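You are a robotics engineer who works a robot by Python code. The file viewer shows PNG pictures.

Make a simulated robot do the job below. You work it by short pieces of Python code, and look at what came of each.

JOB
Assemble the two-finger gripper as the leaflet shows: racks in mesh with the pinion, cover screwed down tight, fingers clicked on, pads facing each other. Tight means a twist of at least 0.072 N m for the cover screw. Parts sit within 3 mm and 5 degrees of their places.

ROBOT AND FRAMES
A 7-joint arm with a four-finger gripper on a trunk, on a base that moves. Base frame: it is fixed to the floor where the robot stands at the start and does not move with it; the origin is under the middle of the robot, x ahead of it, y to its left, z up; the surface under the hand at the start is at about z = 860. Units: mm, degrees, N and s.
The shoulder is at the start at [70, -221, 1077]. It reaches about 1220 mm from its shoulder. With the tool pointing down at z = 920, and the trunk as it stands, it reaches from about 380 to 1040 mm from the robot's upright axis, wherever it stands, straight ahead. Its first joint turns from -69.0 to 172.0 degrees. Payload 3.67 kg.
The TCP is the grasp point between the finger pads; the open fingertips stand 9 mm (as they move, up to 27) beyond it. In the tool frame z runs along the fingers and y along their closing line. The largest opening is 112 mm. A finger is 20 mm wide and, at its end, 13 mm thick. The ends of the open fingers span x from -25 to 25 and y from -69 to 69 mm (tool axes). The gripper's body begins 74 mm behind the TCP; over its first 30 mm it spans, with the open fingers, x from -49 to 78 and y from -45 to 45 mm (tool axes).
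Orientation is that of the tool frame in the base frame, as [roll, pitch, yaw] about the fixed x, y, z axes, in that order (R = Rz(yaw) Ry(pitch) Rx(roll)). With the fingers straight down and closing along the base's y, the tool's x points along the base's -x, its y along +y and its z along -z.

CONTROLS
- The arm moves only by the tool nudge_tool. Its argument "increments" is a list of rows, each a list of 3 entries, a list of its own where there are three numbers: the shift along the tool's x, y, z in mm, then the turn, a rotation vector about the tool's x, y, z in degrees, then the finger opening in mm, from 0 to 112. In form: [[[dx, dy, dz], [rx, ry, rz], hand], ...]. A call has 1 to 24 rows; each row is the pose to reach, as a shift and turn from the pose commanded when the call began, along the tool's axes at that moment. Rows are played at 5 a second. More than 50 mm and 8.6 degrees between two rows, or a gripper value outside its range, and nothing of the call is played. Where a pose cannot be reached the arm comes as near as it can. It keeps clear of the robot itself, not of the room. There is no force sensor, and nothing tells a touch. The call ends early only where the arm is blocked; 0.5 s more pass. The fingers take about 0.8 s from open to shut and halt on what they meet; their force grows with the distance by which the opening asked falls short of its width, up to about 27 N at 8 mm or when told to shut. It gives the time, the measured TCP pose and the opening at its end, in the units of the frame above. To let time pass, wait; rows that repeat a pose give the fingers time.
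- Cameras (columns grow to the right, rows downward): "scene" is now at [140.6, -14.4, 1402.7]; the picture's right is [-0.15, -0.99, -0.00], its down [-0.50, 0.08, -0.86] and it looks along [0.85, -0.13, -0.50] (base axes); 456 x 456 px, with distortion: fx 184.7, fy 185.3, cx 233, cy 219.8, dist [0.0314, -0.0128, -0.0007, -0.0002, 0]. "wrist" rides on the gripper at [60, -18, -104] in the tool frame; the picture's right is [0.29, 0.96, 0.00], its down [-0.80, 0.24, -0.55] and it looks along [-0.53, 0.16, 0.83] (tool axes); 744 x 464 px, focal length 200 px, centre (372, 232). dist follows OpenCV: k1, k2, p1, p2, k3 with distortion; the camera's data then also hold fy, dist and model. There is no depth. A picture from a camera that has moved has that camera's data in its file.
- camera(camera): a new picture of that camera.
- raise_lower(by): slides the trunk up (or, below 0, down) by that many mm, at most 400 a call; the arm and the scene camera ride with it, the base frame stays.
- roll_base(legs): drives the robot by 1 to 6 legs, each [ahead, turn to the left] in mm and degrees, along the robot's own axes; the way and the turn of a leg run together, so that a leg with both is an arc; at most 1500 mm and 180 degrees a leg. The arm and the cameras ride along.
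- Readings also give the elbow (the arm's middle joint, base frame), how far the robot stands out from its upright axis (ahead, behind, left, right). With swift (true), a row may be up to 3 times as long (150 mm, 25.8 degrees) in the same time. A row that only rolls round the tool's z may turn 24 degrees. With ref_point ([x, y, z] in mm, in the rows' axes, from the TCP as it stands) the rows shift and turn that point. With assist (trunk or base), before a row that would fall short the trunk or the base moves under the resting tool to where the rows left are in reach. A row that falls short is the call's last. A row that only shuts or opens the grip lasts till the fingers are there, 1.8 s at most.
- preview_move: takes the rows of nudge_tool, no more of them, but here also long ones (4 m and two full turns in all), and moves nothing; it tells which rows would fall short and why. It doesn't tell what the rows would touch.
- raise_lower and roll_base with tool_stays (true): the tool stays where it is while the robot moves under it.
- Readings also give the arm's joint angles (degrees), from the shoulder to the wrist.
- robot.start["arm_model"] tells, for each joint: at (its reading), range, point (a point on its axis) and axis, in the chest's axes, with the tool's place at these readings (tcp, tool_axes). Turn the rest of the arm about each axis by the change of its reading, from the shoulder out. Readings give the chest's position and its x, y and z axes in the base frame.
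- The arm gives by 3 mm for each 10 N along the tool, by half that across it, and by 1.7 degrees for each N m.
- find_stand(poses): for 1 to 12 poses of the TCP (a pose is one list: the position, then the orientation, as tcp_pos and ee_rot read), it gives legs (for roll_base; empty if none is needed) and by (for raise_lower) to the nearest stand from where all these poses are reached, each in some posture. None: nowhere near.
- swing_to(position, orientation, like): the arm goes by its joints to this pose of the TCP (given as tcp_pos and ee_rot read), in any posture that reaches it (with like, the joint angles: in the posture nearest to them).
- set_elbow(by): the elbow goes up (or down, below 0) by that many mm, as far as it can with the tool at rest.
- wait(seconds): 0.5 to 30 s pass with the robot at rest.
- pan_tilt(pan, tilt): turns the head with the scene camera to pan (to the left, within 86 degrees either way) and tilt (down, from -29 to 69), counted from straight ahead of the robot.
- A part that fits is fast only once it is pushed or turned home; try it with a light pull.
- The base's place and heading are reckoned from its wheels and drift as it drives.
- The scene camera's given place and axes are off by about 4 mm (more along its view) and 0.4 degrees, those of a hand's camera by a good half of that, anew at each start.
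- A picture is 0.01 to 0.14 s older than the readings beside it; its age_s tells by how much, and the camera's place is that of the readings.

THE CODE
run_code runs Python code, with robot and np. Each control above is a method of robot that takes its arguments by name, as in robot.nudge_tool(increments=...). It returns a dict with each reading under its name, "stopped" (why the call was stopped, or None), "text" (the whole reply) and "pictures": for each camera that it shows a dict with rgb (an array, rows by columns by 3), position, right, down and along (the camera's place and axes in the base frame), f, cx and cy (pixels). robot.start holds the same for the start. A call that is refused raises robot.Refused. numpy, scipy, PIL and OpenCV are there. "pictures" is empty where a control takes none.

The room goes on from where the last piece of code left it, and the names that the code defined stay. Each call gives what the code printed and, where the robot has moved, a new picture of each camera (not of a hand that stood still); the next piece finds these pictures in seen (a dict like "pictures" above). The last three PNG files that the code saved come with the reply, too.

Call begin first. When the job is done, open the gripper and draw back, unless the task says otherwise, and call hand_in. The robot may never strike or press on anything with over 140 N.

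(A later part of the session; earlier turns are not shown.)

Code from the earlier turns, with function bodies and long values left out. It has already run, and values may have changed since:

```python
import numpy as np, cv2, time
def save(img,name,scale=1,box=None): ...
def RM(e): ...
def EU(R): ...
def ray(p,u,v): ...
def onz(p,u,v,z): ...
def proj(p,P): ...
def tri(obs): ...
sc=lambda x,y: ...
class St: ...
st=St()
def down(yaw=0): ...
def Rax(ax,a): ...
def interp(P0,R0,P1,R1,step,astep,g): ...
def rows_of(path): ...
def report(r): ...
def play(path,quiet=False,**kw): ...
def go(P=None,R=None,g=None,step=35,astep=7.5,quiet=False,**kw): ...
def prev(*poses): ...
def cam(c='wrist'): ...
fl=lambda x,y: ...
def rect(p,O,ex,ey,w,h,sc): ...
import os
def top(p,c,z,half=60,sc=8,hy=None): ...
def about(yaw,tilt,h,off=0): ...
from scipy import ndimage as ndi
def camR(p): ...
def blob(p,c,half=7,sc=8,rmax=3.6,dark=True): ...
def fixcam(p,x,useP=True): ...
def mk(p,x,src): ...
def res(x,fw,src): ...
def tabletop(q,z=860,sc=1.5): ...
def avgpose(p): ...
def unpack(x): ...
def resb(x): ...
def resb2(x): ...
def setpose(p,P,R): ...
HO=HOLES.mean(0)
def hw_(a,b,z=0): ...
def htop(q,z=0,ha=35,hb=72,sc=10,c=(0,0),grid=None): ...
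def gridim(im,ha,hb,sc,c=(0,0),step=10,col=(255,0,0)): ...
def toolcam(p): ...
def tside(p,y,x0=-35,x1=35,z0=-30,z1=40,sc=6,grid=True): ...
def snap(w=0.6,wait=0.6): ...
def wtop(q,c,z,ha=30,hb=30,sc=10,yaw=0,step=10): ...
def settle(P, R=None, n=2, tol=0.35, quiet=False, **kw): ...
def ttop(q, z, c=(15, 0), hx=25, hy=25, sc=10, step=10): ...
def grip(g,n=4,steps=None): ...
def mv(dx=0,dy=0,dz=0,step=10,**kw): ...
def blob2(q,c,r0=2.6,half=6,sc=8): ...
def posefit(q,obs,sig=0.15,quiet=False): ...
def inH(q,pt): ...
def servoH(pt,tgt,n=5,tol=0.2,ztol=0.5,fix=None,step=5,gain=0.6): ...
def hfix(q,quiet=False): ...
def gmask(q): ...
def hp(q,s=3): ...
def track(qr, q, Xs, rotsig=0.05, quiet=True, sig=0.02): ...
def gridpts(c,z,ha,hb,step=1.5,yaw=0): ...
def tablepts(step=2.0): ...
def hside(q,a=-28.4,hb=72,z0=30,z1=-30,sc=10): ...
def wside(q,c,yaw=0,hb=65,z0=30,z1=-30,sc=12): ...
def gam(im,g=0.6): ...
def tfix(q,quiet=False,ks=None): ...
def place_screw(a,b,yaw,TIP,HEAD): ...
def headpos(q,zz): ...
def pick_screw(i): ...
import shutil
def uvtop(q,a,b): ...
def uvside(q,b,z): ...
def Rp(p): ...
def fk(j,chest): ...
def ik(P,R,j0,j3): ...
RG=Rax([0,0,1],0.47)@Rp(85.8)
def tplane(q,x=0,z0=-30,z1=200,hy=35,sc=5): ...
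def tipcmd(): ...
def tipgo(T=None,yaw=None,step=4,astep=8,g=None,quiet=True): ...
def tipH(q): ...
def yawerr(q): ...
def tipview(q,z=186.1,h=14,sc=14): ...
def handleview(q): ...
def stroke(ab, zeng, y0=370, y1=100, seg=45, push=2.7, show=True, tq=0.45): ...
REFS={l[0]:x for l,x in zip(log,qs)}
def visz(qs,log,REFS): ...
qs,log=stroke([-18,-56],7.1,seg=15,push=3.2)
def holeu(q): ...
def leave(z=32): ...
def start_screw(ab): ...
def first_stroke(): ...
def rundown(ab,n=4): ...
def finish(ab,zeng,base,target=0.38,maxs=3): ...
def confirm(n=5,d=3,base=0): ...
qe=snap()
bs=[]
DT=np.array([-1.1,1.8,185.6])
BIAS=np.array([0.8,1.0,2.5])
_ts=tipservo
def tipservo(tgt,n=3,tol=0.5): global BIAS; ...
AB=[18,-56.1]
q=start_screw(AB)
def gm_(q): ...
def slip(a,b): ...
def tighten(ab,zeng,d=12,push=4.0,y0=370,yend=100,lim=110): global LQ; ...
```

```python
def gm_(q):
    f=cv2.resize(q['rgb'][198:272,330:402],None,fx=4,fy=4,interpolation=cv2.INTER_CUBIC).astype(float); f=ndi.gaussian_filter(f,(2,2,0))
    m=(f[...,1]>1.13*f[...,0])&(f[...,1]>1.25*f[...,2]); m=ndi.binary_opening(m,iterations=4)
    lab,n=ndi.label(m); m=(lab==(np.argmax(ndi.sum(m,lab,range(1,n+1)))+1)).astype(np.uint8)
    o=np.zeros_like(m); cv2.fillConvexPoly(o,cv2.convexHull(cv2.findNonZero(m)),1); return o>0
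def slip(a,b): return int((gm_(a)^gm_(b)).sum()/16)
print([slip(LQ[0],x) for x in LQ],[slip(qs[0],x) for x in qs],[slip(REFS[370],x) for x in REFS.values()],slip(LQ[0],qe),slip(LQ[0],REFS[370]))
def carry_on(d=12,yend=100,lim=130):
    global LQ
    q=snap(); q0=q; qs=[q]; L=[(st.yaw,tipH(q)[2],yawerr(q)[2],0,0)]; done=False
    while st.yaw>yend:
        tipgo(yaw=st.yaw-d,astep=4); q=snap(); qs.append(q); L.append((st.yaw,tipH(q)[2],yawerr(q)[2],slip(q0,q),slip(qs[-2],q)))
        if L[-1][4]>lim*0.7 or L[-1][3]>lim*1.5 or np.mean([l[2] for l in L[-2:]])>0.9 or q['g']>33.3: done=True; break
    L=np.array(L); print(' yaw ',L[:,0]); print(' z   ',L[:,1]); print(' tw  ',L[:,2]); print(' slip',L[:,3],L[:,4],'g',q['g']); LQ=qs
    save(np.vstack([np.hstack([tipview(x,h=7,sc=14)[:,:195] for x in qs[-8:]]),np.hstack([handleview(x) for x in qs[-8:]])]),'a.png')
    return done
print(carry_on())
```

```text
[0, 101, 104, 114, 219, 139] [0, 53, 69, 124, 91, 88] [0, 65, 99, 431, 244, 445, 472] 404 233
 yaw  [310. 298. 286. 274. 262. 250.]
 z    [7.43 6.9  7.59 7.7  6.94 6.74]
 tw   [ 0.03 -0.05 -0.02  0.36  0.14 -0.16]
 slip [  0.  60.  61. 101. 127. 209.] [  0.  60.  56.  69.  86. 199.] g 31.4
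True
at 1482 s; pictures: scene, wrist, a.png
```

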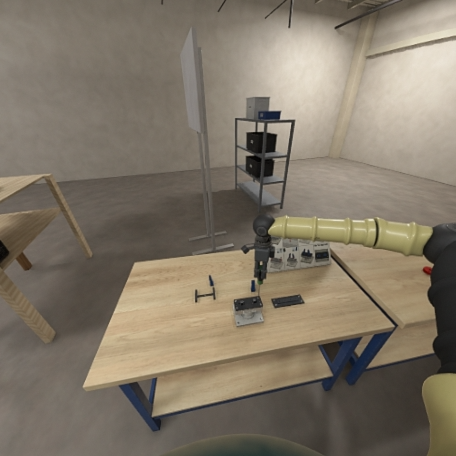

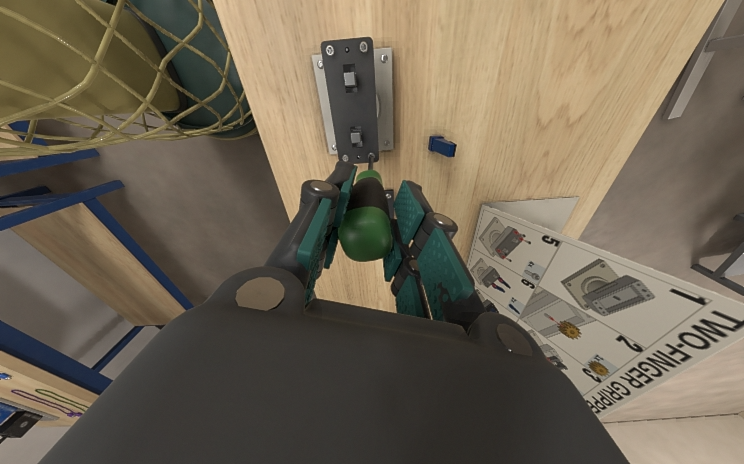

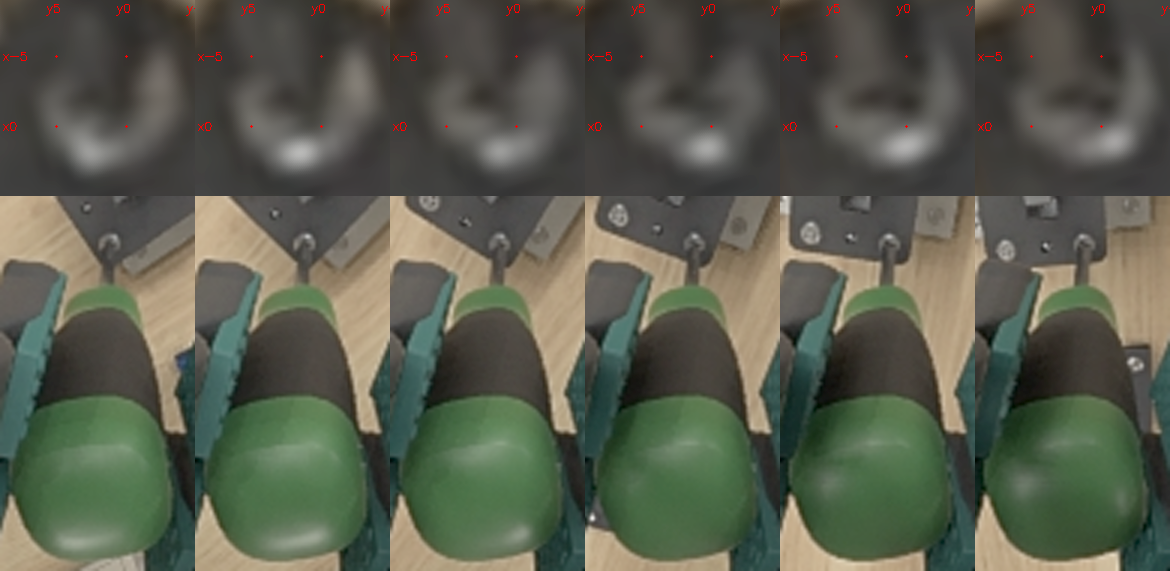

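```python
def prof(q):
    f=q['rgb'][196:222,352:384].astype(float); g=f[...,1]-f[...,0]; g=ndi.gaussian_filter(g,0.8); d=np.diff(g,axis=0); d=np.clip(d,0,None)**3
    return (d*np.arange(d.shape[0])[:,None]).sum(0)/d.sum(0)
def slip(a,b):
    d=prof(a)-prof(b); return int(100*np.mean(np.abs(d-np.median(d))))
print([slip(LQ[0],x) for x in LQ],[slip(qs[0],x) for x in qs],[slip(REFS[370],x) for x in REFS.values()],slip(LQ[0],qe),slip(LQ[0],REFS[370]))
print(carry_on(lim=45))
```

```text
[0, 5, 10, 5, 7, 9] [0, 18, 20, 39, 44, 44] [0, 41, 53, 66, 39, 54, 90] 24 99
 yaw  [250. 238. 226. 214. 202.]
 z    [6.76 6.83 7.29 7.08 7.36]
 tw   [-0.16 -0.14  0.06 -0.11 -0.05]
 slip [ 0. 12. 21. 11. 53.] [ 0. 12. 21. 26. 47.] g 31.4
True
at 1490 s; pictures: scene, wrist, a.png
```

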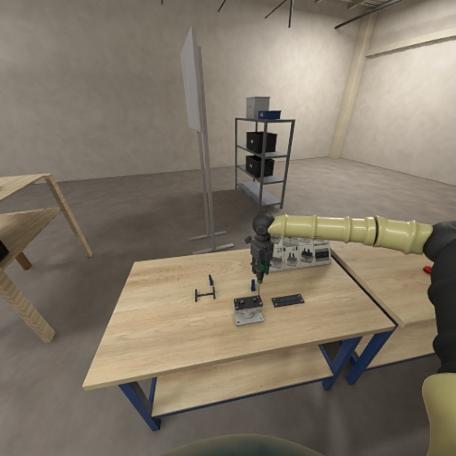

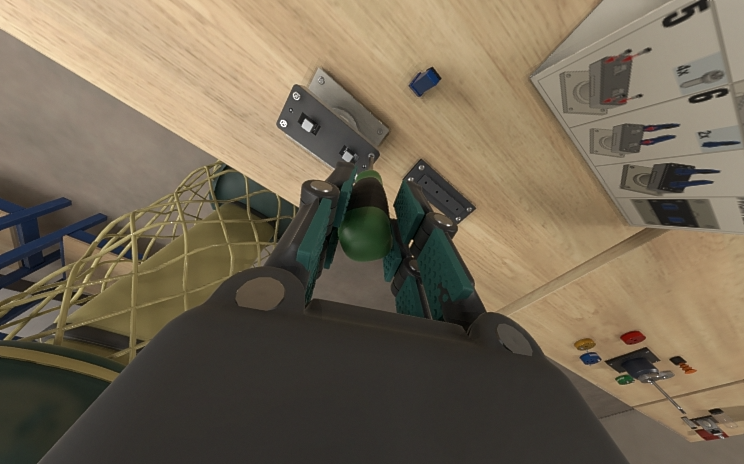

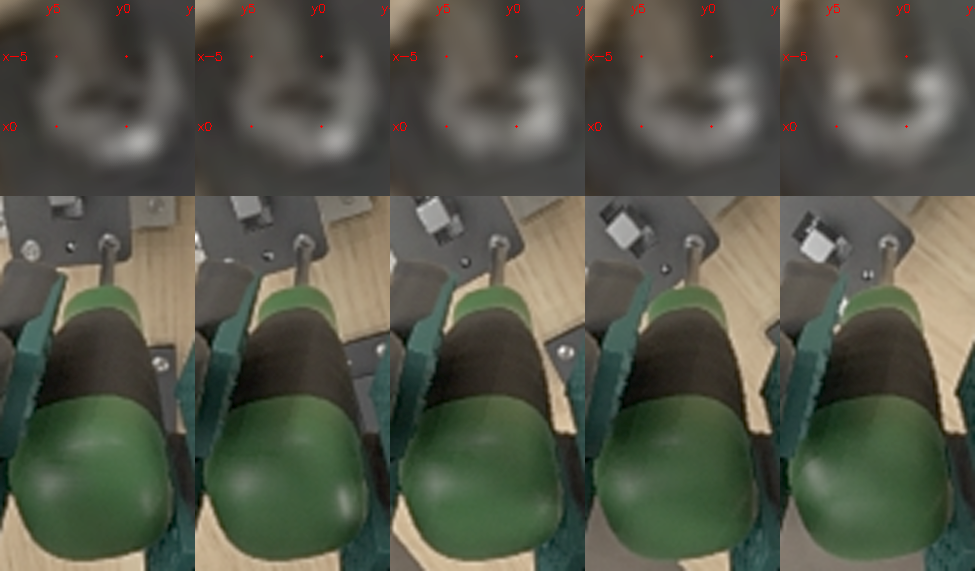

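```python
print(carry_on(lim=200,yend=110))
```

```text
yaw  [202. 190. 178. 166. 154. 142. 130. 118. 106.]
 z    [7.36 6.65 6.93 6.74 6.54 7.08 6.55 6.56 6.9 ]
 tw   [-0.04 -0.11 -0.06  0.27  0.04  0.18  0.3  -0.13 -0.  ]
 slip [ 0. 25. 26. 32. 34. 38. 38. 56. 39.] [ 0. 25. 14. 14.  8.  8.  5. 18. 18.] g 31.4
False
at 1503 s; pictures: scene, wrist, a.png
```

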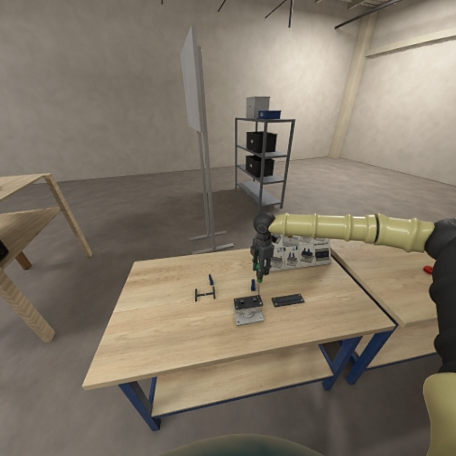

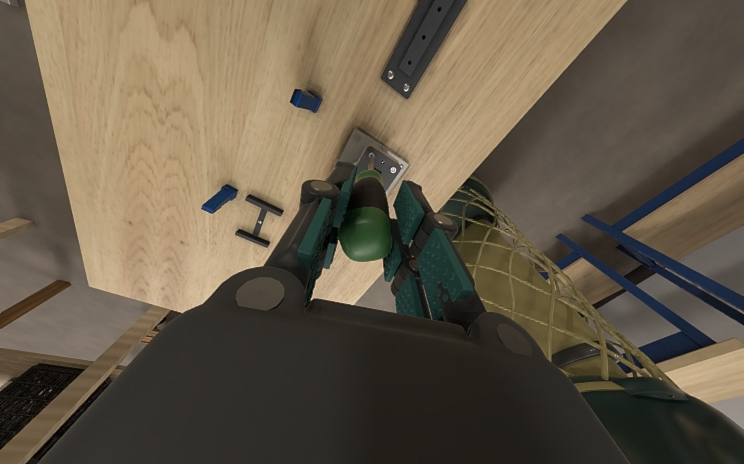

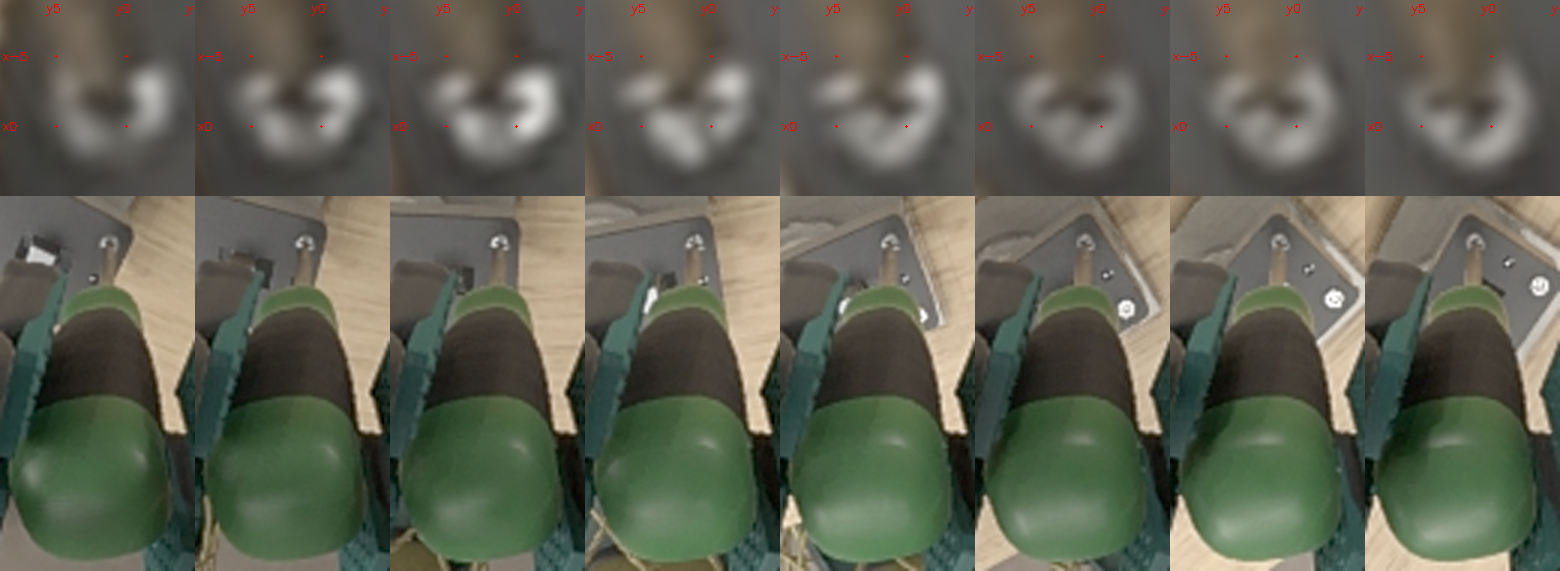

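```python
print(tighten(np.array(AB),6.7,y0=376,yend=285,lim=150))
```

```text
yaw  [376. 364. 352. 340. 328. 316. 304. 292. 280.]
 z    [6.77 6.46 7.27 7.1  7.37 7.01 6.68 6.58 7.07]
 tw   [-0.19 -0.05  0.04  0.36  0.08  0.35  0.24  0.57  0.84]
 slip [19. 26. 27. 33. 32. 32. 34. 34. 39.] g 31.4
False
at 1529 s; pictures: scene, wrist, a.png
```

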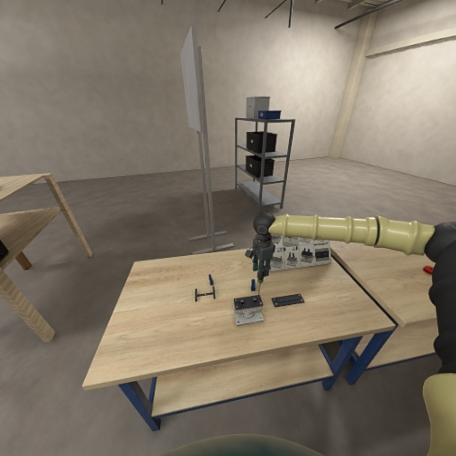

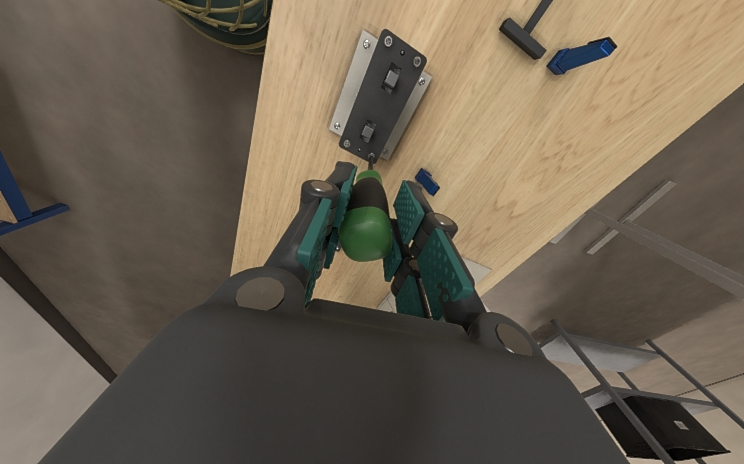

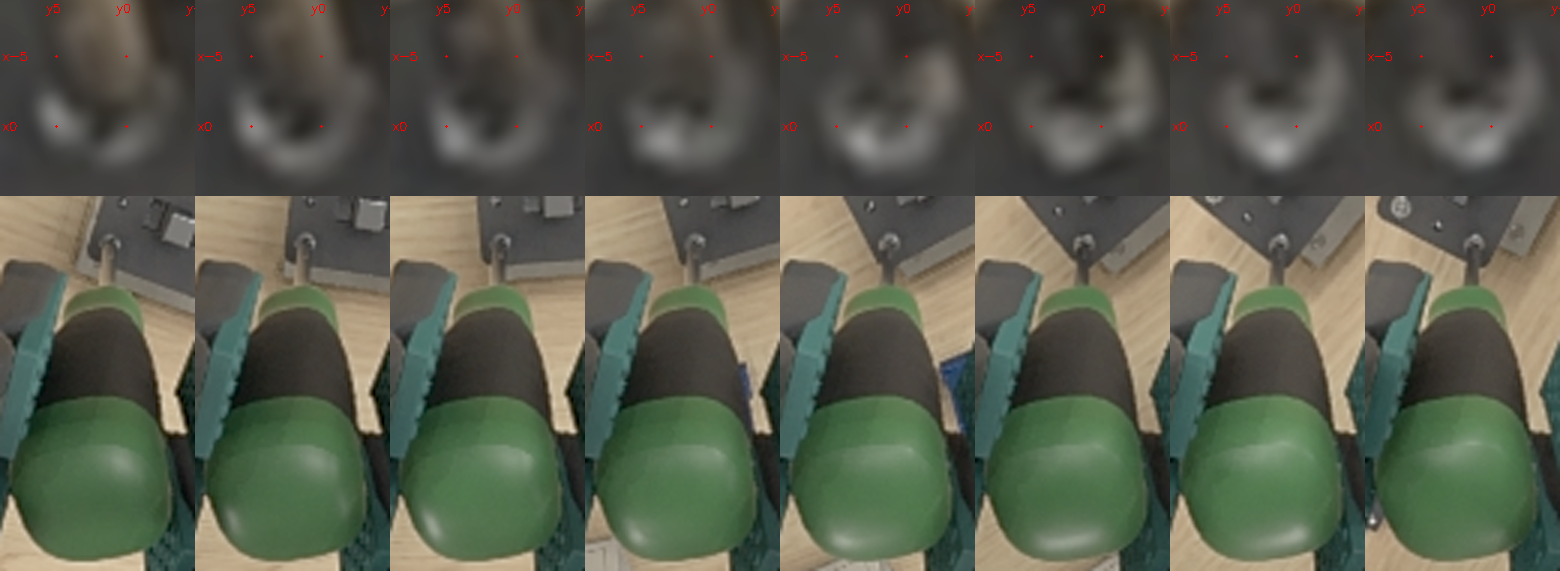

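```python
confirm(n=3,d=1.5); q=snap(); save(np.hstack([handleview(LQ[0]),handleview(q)]),'a.png')
```

```text
275.5 tw [0.26 0.29 0.61] mean 0.38 z [7.17 6.89 7.27] 31.4 [ 97.  51.  77. 111.  92.  82. -37.]
at 1533 s; pictures: scene, wrist, a.png
```

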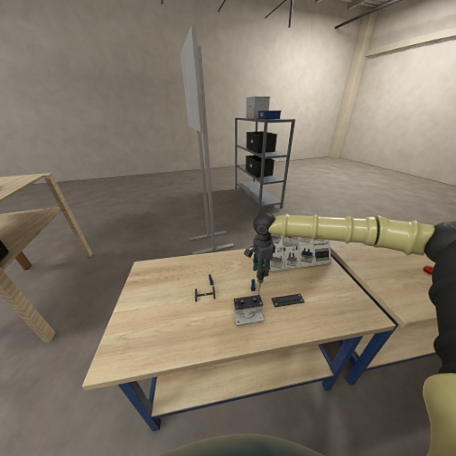

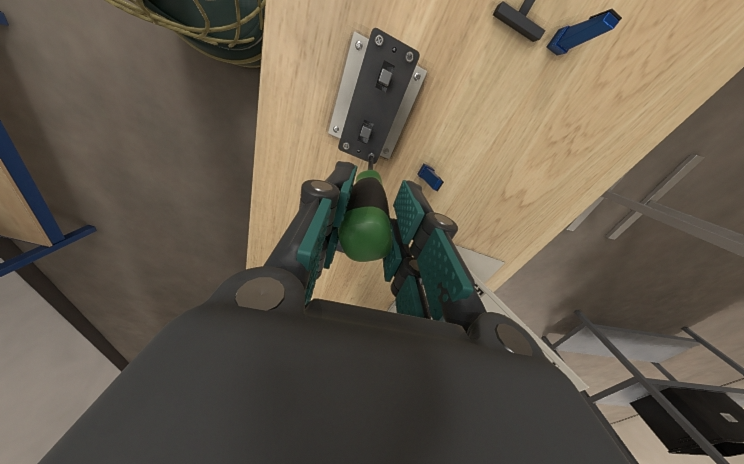

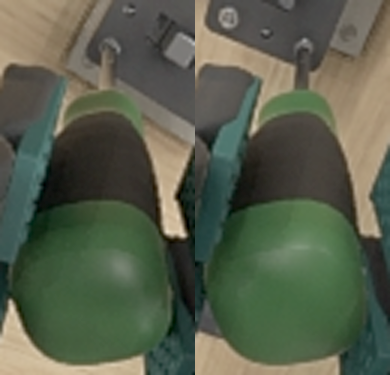

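```python
print(carry_on(d=5,lim=200,yend=241))
```

```text
yaw  [275.5 270.5 265.5 260.5 255.5 250.5 245.5 240.5]
 z    [7.27 5.99 6.67 7.13 6.81 6.97 6.38 6.79]
 tw   [0.58 0.15 0.69 0.43 0.77 0.79 0.88 0.53]
 slip [ 0.  6.  7.  8.  9.  7.  7. 11.] [ 0.  6.  8.  7.  6. 11.  7. 17.] g 31.4
False
at 1542 s; pictures: scene, wrist, a.png
```

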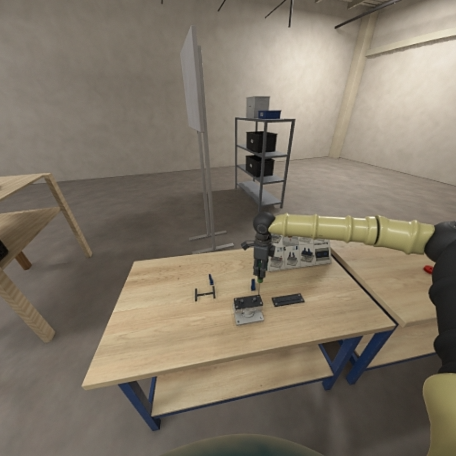

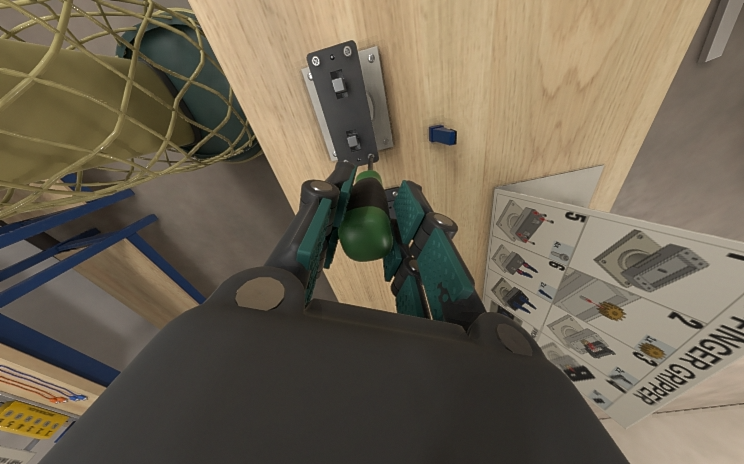

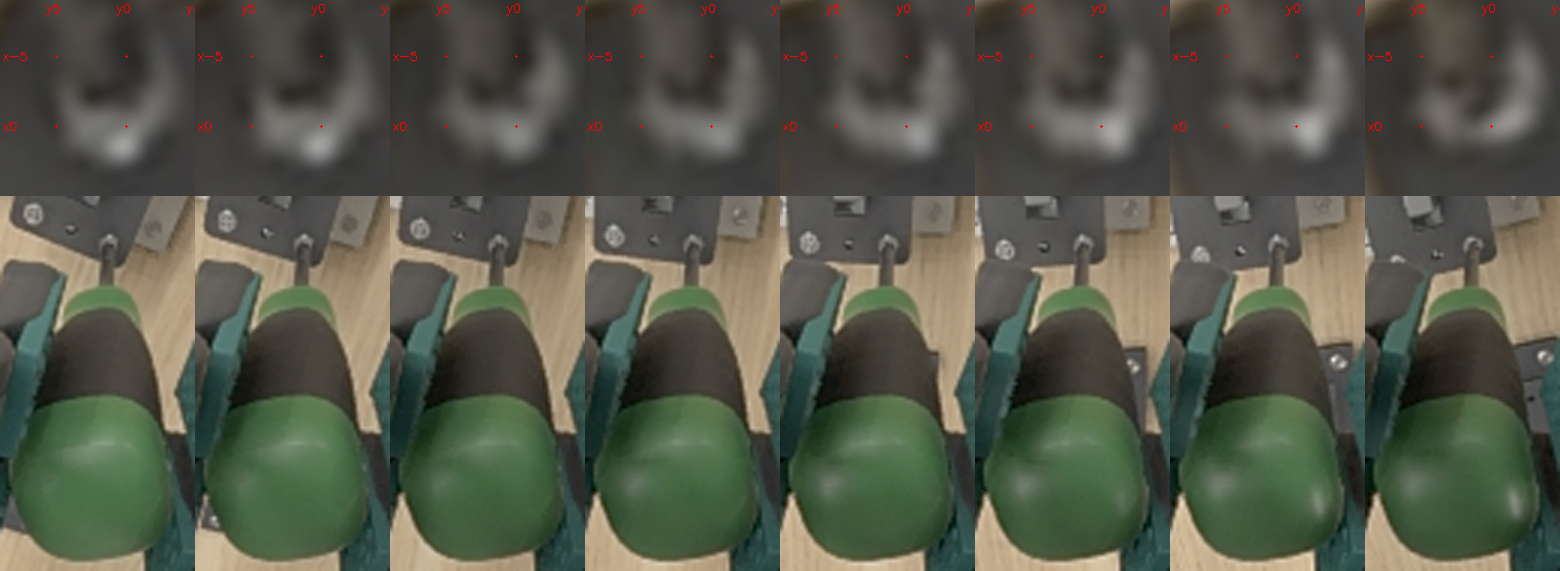

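```python
def recheck(ab,y0=340,d=5,maxturn=130):
    tipgo(hw_(ab[0],ab[1],34)-BIAS,step=10); tipgo(yaw=y0)
    tipgo(hw_(ab[0],ab[1],12.7)-BIAS,step=4); q=tipservo([ab[0],ab[1],0],n=3,tol=0.6); q0=q
    T=tipcmd(); T[2]=HO[2]+6.8-3.3-BIAS[2]; tipgo(T,step=1.2); q=snap(); qs=[q0,q]; L=[(y0,tipH(q)[2],yawerr(q)[2],np.linalg.norm(tipH(q)[:2]-ab))]
    while st.yaw>y0-maxturn and L[-1][3]<3.5:
        tipgo(yaw=st.yaw-d,astep=2.5); q=snap(); qs.append(q); L.append((st.yaw,tipH(q)[2],yawerr(q)[2],np.linalg.norm(tipH(q)[:2]-ab)))
        tw=[l[2] for l in L]
        if (len(tw)>3 and np.mean(tw[-3:])>=0.5) or np.mean(tw[-2:])>0.75: break
    L=np.array(L); print(ab); print(' yaw ',L[:,0]); print(' z   ',L[:,1]); print(' tw  ',L[:,2]); print(' lat ',L[:,3],'g',q['g'])
    sel=[qs[i] for i in np.linspace(0,len(qs)-1,min(8,len(qs))).astype(int)]
    save(np.vstack([np.hstack([tipview(x,h=7,sc=14)[:,:195] for x in sel]),np.hstack([handleview(x) for x in sel])]),'a.png')
leave(37); q=snap(); print(q['Pa']+q['TR']@DT-tipcmd(),BIAS)
DT=np.array([-1.5,1.6,185.6])
recheck(np.array([18,55.9]))
```

```text
[3.   1.39 1.64] [0.34 1.5  2.61]
[18.  55.9]
 yaw  [340. 335. 330. 325. 320. 315. 310. 305. 300. 295. 290. 285. 280. 275. 270.]
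 z    [7.28 7.44 7.   7.01 6.51 6.55 5.88 6.67 6.68 6.91 6.75 6.99 6.75 6.6  6.26]
 tw   [-0.27  0.38  0.4   0.35  0.18  0.37  0.4   0.32  0.27  0.61  0.32  0.47  0.56  0.47  0.7 ]
 lat  [0.84 0.28 0.45 1.22 1.34 1.66 1.48 1.7  1.21 1.24 0.73 0.9  1.41 0.94 0.82] g 31.4
at 1579 s; pictures: scene, wrist, a.png
```

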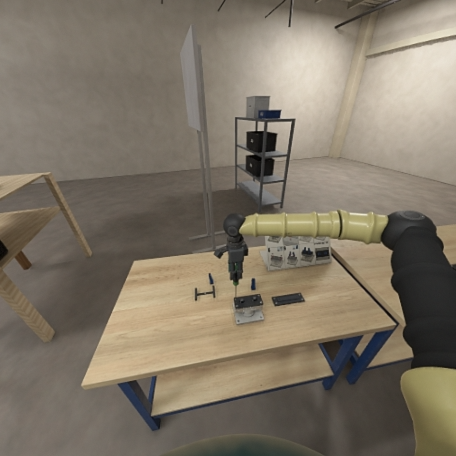

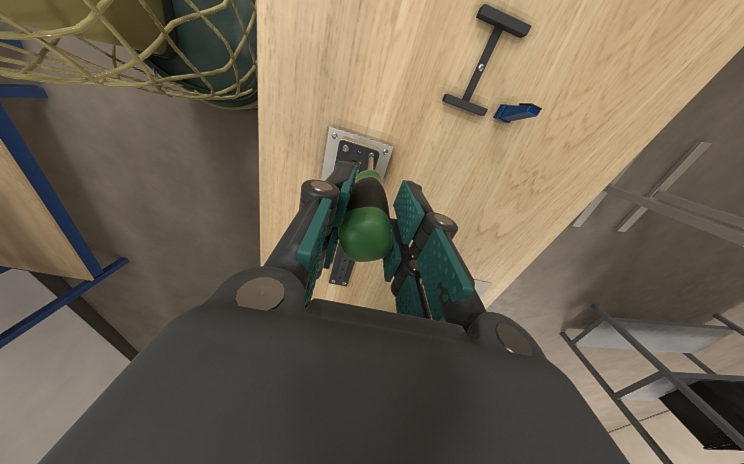

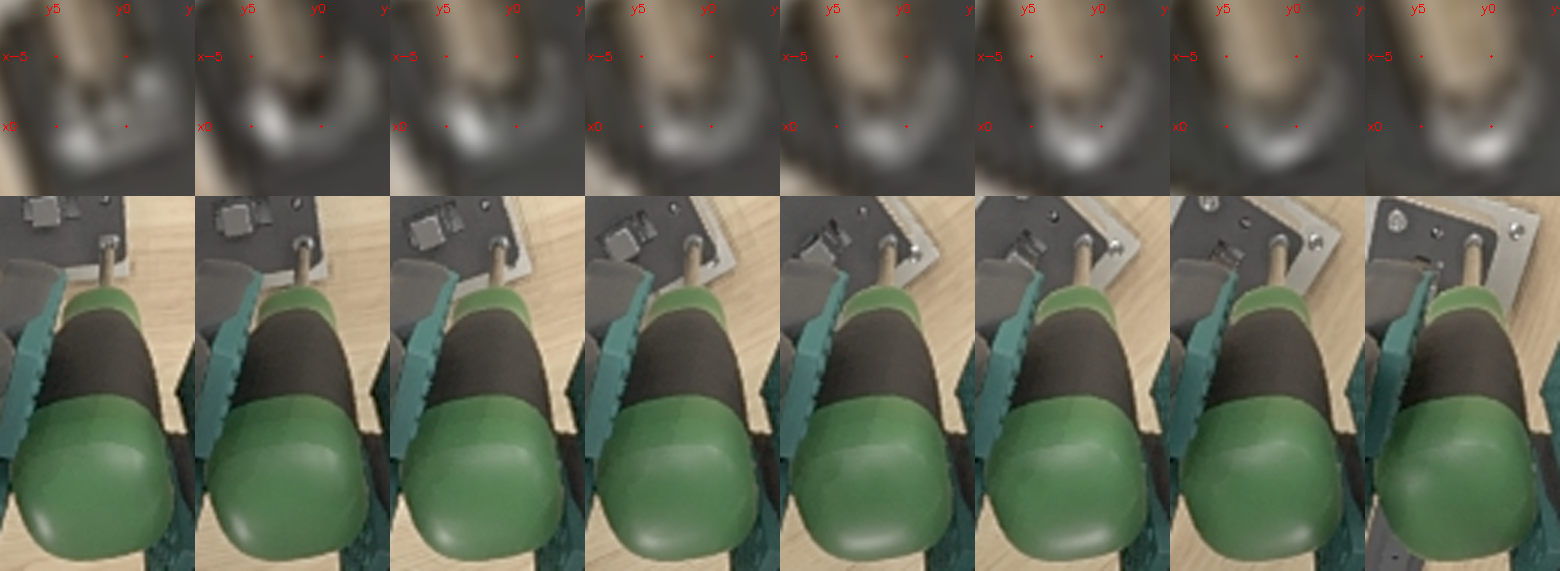

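```python
leave(37); recheck(np.array([-18,-56.]),maxturn=60); shutil.copy('a.png','b.png'); os.remove('a.png')
leave(37); recheck(np.array([-17.9,55.9]),maxturn=45,d=4)
```

```text
[-18. -56.]
 yaw  [340. 335. 330. 325. 320. 315. 310. 305. 300. 295. 290. 285. 280.]
 z    [8.57 8.36 7.81 8.6  8.19 7.93 8.52 8.45 8.06 7.81 8.07 7.55 7.7 ]
 tw   [0.14 0.13 0.07 0.34 0.22 0.16 0.18 0.01 0.14 0.24 0.09 0.24 0.18]
 lat  [0.96 0.84 0.97 1.47 1.39 1.25 1.12 1.14 1.51 0.9  1.27 1.   1.04] g 31.4
[-17.9  55.9]
 yaw  [340. 336. 332. 328. 324. 320. 316. 312. 308. 304. 300. 296. 292.]
 z    [7.61 6.89 7.   8.19 8.15 8.46 8.32 7.83 7.98 7.97 7.45 6.97 7.72]
 tw   [-0.2  -0.01 -0.12  0.24  0.25 -0.01 -0.12  0.08  0.08  0.04 -0.05  0.21  0.08]
 lat  [1.16 0.21 0.77 1.71 1.46 2.12 2.14 2.27 1.84 1.8  1.53 0.92 0.93] g 31.4
at 1636 s; pictures: scene, wrist, b.png, a.png
```

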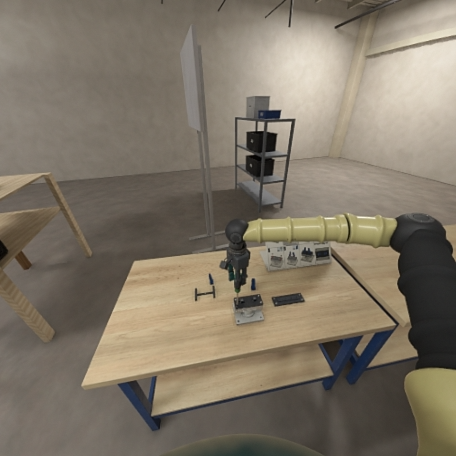

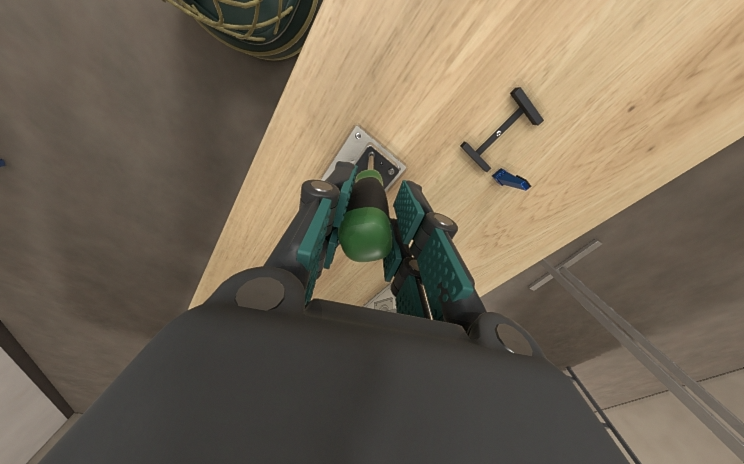

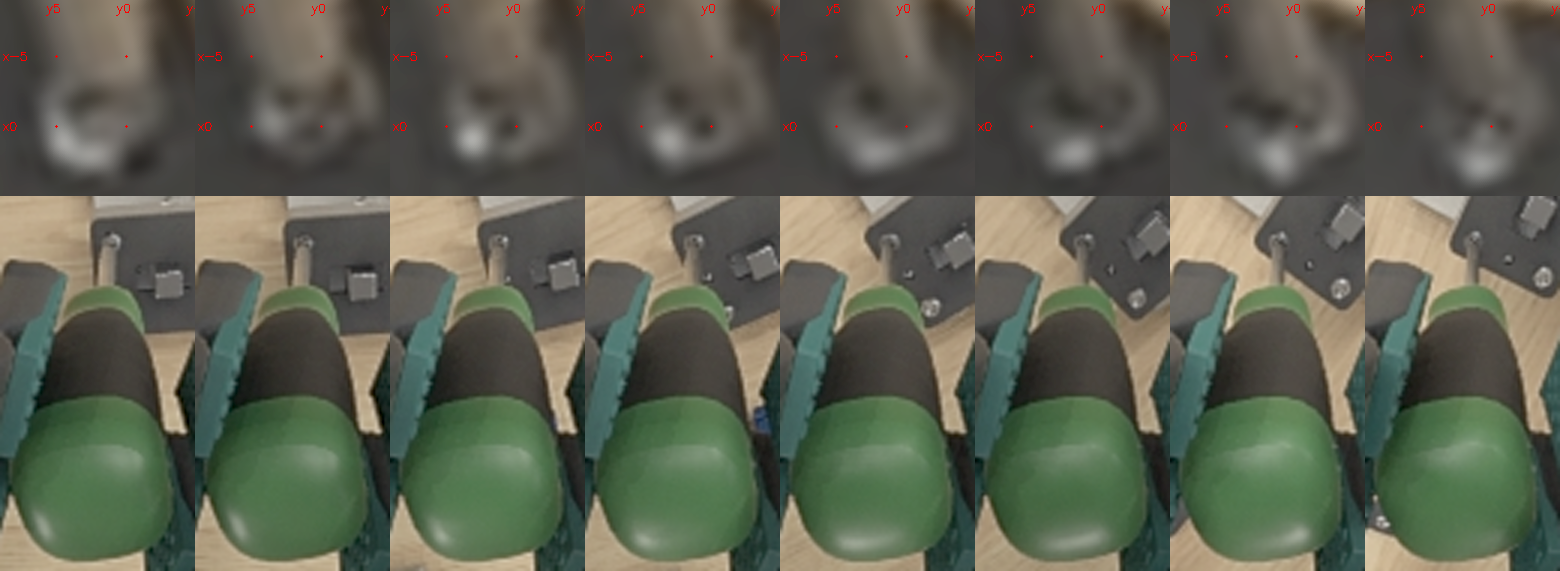

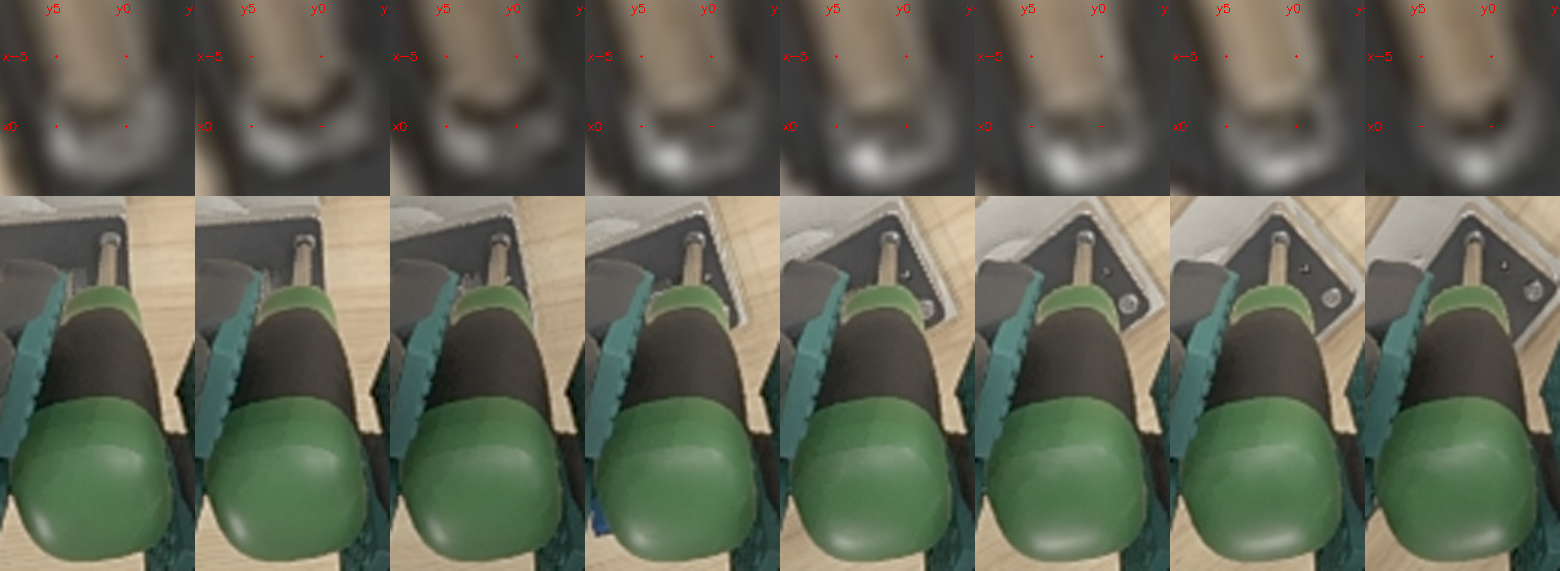

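```python
def more(ab,d=4,maxturn=80):
    y0=st.yaw; L=[]; qs=[]
    while st.yaw>y0-maxturn:
        tipgo(yaw=st.yaw-d,astep=2); q=snap(); qs.append(q); L.append((st.yaw,tipH(q)[2],yawerr(q)[2],np.linalg.norm(tipH(q)[:2]-ab)))
        tw=[l[2] for l in L]
        if (len(tw)>=3 and np.mean(tw[-3:])>=0.45) or (len(tw)>=2 and np.mean(tw[-2:])>0.7) or L[-1][3]>3.5: break
    L=np.array(L); print(ab); print(' yaw ',L[:,0]); print(' z   ',L[:,1]); print(' tw  ',L[:,2]); print(' lat ',L[:,3],'g',q['g'])
    sel=[qs[i] for i in np.linspace(0,len(qs)-1,min(8,len(qs))).astype(int)]
    save(np.vstack([np.hstack([tipview(x,h=7,sc=14)[:,:195] for x in sel]),np.hstack([handleview(x) for x in sel])]),'a.png')
more(np.array([-17.9,55.9]),maxturn=64)
```

```text
[-17.9  55.9]
 yaw  [288. 284. 280.]
 z    [6.11 6.13 6.23]
 tw   [0.05 0.63 1.39]
 lat  [1.78 0.84 1.38] g 31.4
at 1640 s; pictures: scene, wrist, a.png
```

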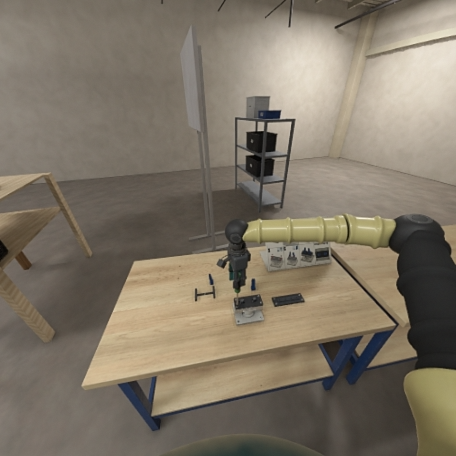

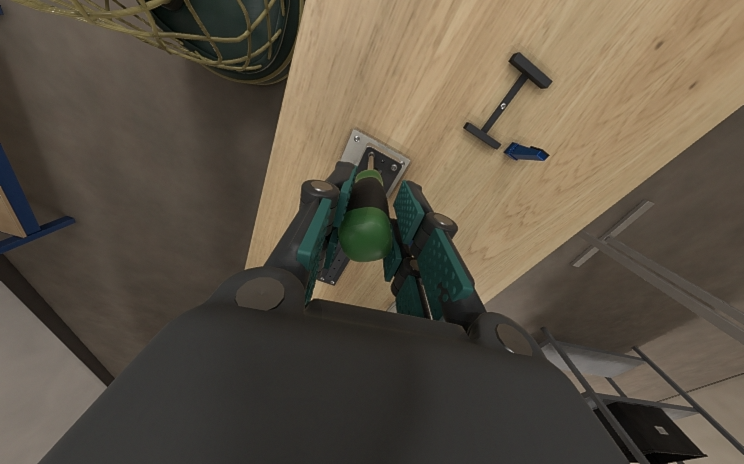

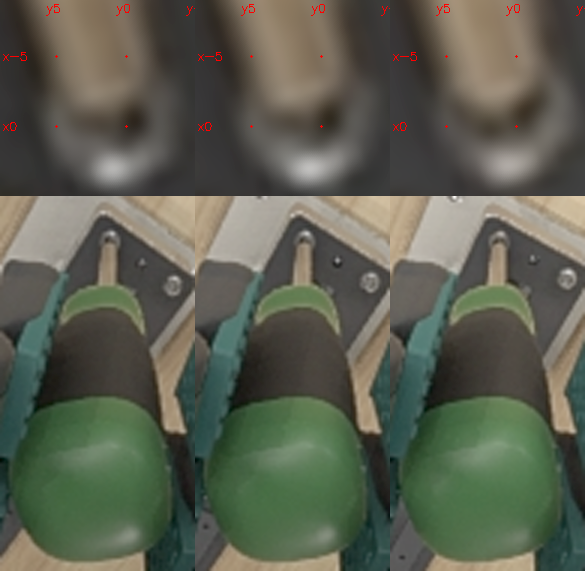

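```python
tipgo(yaw=st.yaw+2.5,astep=1.5); leave(37)
recheck(np.array([-18,-56.]),y0=284,d=4,maxturn=100)
```

```text
[-18. -56.]
 yaw  [284. 280. 276. 272. 268. 264. 260. 256. 252. 248. 244. 240. 236. 232. 228. 224.]
 z    [7.68 6.41 7.24 6.9  6.44 6.83 6.96 7.61 7.66 7.98 7.11 7.67 7.54 7.57 6.1  6.29]
 tw   [-0.2   0.15 -0.11  0.19 -0.1   0.1   0.22  0.29  0.53  0.52  0.19  0.43  0.18  0.53  0.57  0.66]
 lat  [1.08 1.11 0.73 1.12 1.07 0.76 1.5  0.47 0.62 1.34 0.41 1.17 0.97 0.93 1.08 1.33] g 31.4
at 1675 s; pictures: scene, wrist, a.png
```

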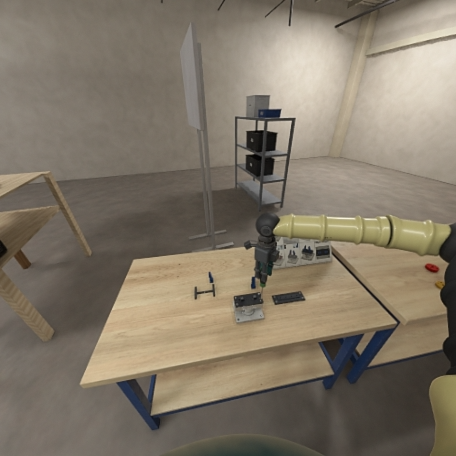

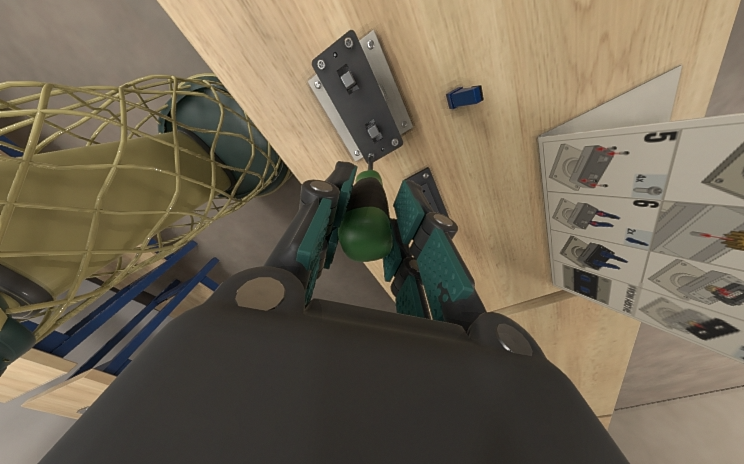

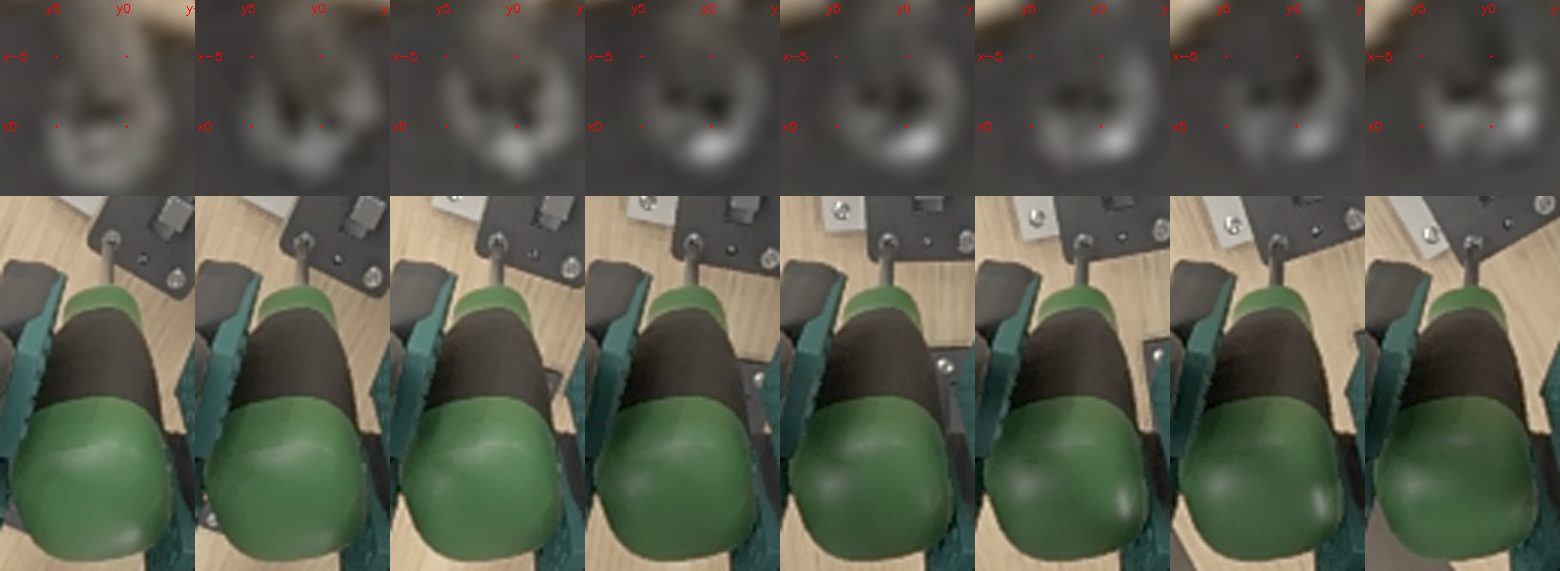

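```python
tipgo(yaw=st.yaw+1.5,astep=1.5); leave(45); tipgo(hw_(0,0,70),step=12); tipgo(yaw=180); q=snap(); print(q['Pa']-st.P,np.array(st.last['joint angles']),st.last['chest position'],st.last['elbow'])
BIAS=q['Pa']-st.P
def rollz(R,a): return R@Rax([0,0,1],a)
A=[([700,-162,1130],Rp(60)),([680,-162,1070],RG)]+[([680,-162,1070],rollz(RG,a)) for a in (-85,-170,-254)]+[([625,-161,1010],rollz(RG,-254)),([621,-161,962],rollz(RG,-254)),([565,-161,966],rollz(RG,-254)),([580,-161,1020],rollz(RG,-254))]
prev(*A)
```

```text
[0.67 1.05 2.39] [104.6  46.7  78.3 112.6  99.   85.3  64.5] [0.3, -0.2, 1359.3] [441.7, -574.0, 1449.1]
would fall short: row 7, 8, 9 (row 7: joint 3, 7 at its end (1 is at the shoulder); short by 24.0 mm and 0.0 degrees; another posture of the arm reaches the last pose; with assist the robot looks for a place from which the rows are in reach)
at 1683 s; pictures: scene, wrist
```

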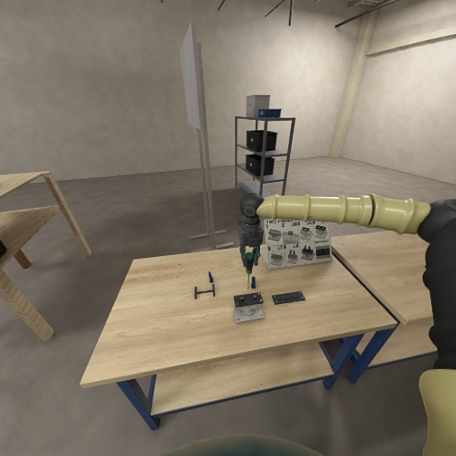

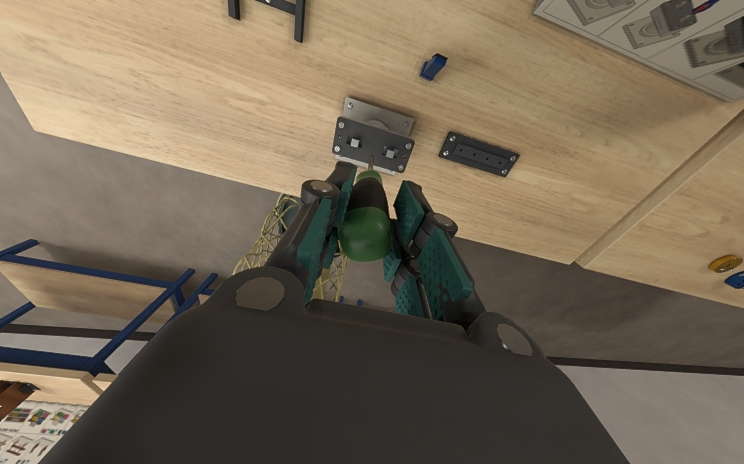

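```python
r=robot.set_elbow(by=150); st.last=r; print(r['elbow'],r['joint angles']); report(r)
prev(*A)
chest=np.array([0,0,st.last['chest position'][2]])
for j3 in (30,45,60):
    j=np.array(st.last['joint angles']); print('j3',j3)
    for P,R in A:
        j,c=ik(np.array(P,float),R,j,j3); print('  ',j.round(0),round(c,2),fk(j,chest)[2].round(0))
```

```text
[421.5, -523.2, 1598.2] [127.7, 38.1, 48.4, 112.5, 112.8, 65.8, 58.7]
t 1684.8 tcp [ 681.9 -158.4 1195.5] err [1.61 1.34 3.23] rerr [ 0.1  0.1 -0. ] gap 31.4 J [128.  38.  48. 112. 113.  66.  59.] 
would fall short: row 7, 8, 9 (row 7: joint 3, 7 at its end (1 is at the shoulder); short by 24.0 mm and 0.0 degrees; another posture of the arm reaches the last pose; with assist the robot looks for a place from which the rows are in reach)
j3 30
   [126.  33.  30. 134.  16.  66. 132.] 0.0 [ 451. -488. 1594.]
   [105.  33.  30. 132. -17.  96. 137.] 0.0 [ 511. -486. 1444.]
   [105.  33.  30. 132. -17.  96.  52.] 0.0 [ 511. -486. 1444.]
   [105.  33.  30. 132. -17.  96. -33.] 0.0 [ 511. -485. 1444.]
   [ 105.   33.   30.  132.  -17.   96. -117.] 0.0 [ 511. -485. 1444.]
   [  95.   32.   30.  132.  -24.  104. -118.] 0.0 [ 519. -485. 1368.]
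   [  90.   31.   30.  128.  -26.  105. -117.] 0.0 [ 524. -476. 1326.]
   [  86.   33.   30.  133.  -31.  111. -121.] 0.0 [ 515. -486. 1299.]
   [  93.   34.   30.  137.  -27.  109. -121.] 0.0 [ 514. -494. 1353.]
j3 45
   [114.  45.  45. 134.  17.  70. 115.] 0.0 [ 435. -568. 1494.]
   [ 94.  44.  45. 132. -24.  91. 123.] 0.0 [ 462. -565. 1358.]
   [ 94.  44.  45. 132. -24.  91.  38.] 0.0 [ 462. -565. 1358.]
   [ 94.  44.  45. 132. -24.  91. -47.] 0.0 [ 462. -565. 1358.]
   [  94.   44.   45.  132.  -24.   91. -131.] 0.0 [ 462. -565. 1358.]
   [  84.   44.   45.  132.  -32.   96. -132.] 0.0 [ 456. -565. 1292.]
   [  79.   43.   45.  128.  -35.   97. -131.] 0.0 [ 457. -555. 1257.]
   [  75.   44.   45.  133.  -40.  101. -134.] 0.0 [ 440. -566. 1233.]
   [  82.   46.   45.  137.  -35.  100. -136.] 0.0 [ 445. -574. 1277.]
j3 60
   [101.  51.  60. 134.  17.  74. 104.] 0.0 [ 417. -606. 1411.]
   [ 81.  51.  60. 132. -28.  86. 112.] 0.0 [ 417. -603. 1287.]
   [ 81.  51.  60. 132. -28.  86.  27.] 0.0 [ 417. -603. 1287.]
   [ 81.  51.  60. 132. -28.  86. -58.] 0.0 [ 417. -603. 1287.]
   [  81.   51.   60.  132.  -28.   86. -142.] 0.0 [ 417. -603. 1287.]
   [  71.   51.   60.  132.  -37.   90. -142.] 0.0 [ 400. -603. 1229.]
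   [  67.   49.   60.  128.  -40.   90. -140.] 0.0 [ 397. -594. 1198.]
   [  62.   51.   60.  133.  -45.   94. -143.] 0.0 [ 374. -604. 1179.]
   [  69.   52.   60.  137.  -40.   93. -145.] 0.0 [ 384. -612. 1217.]
at 1685 s; pictures: scene, wrist
```

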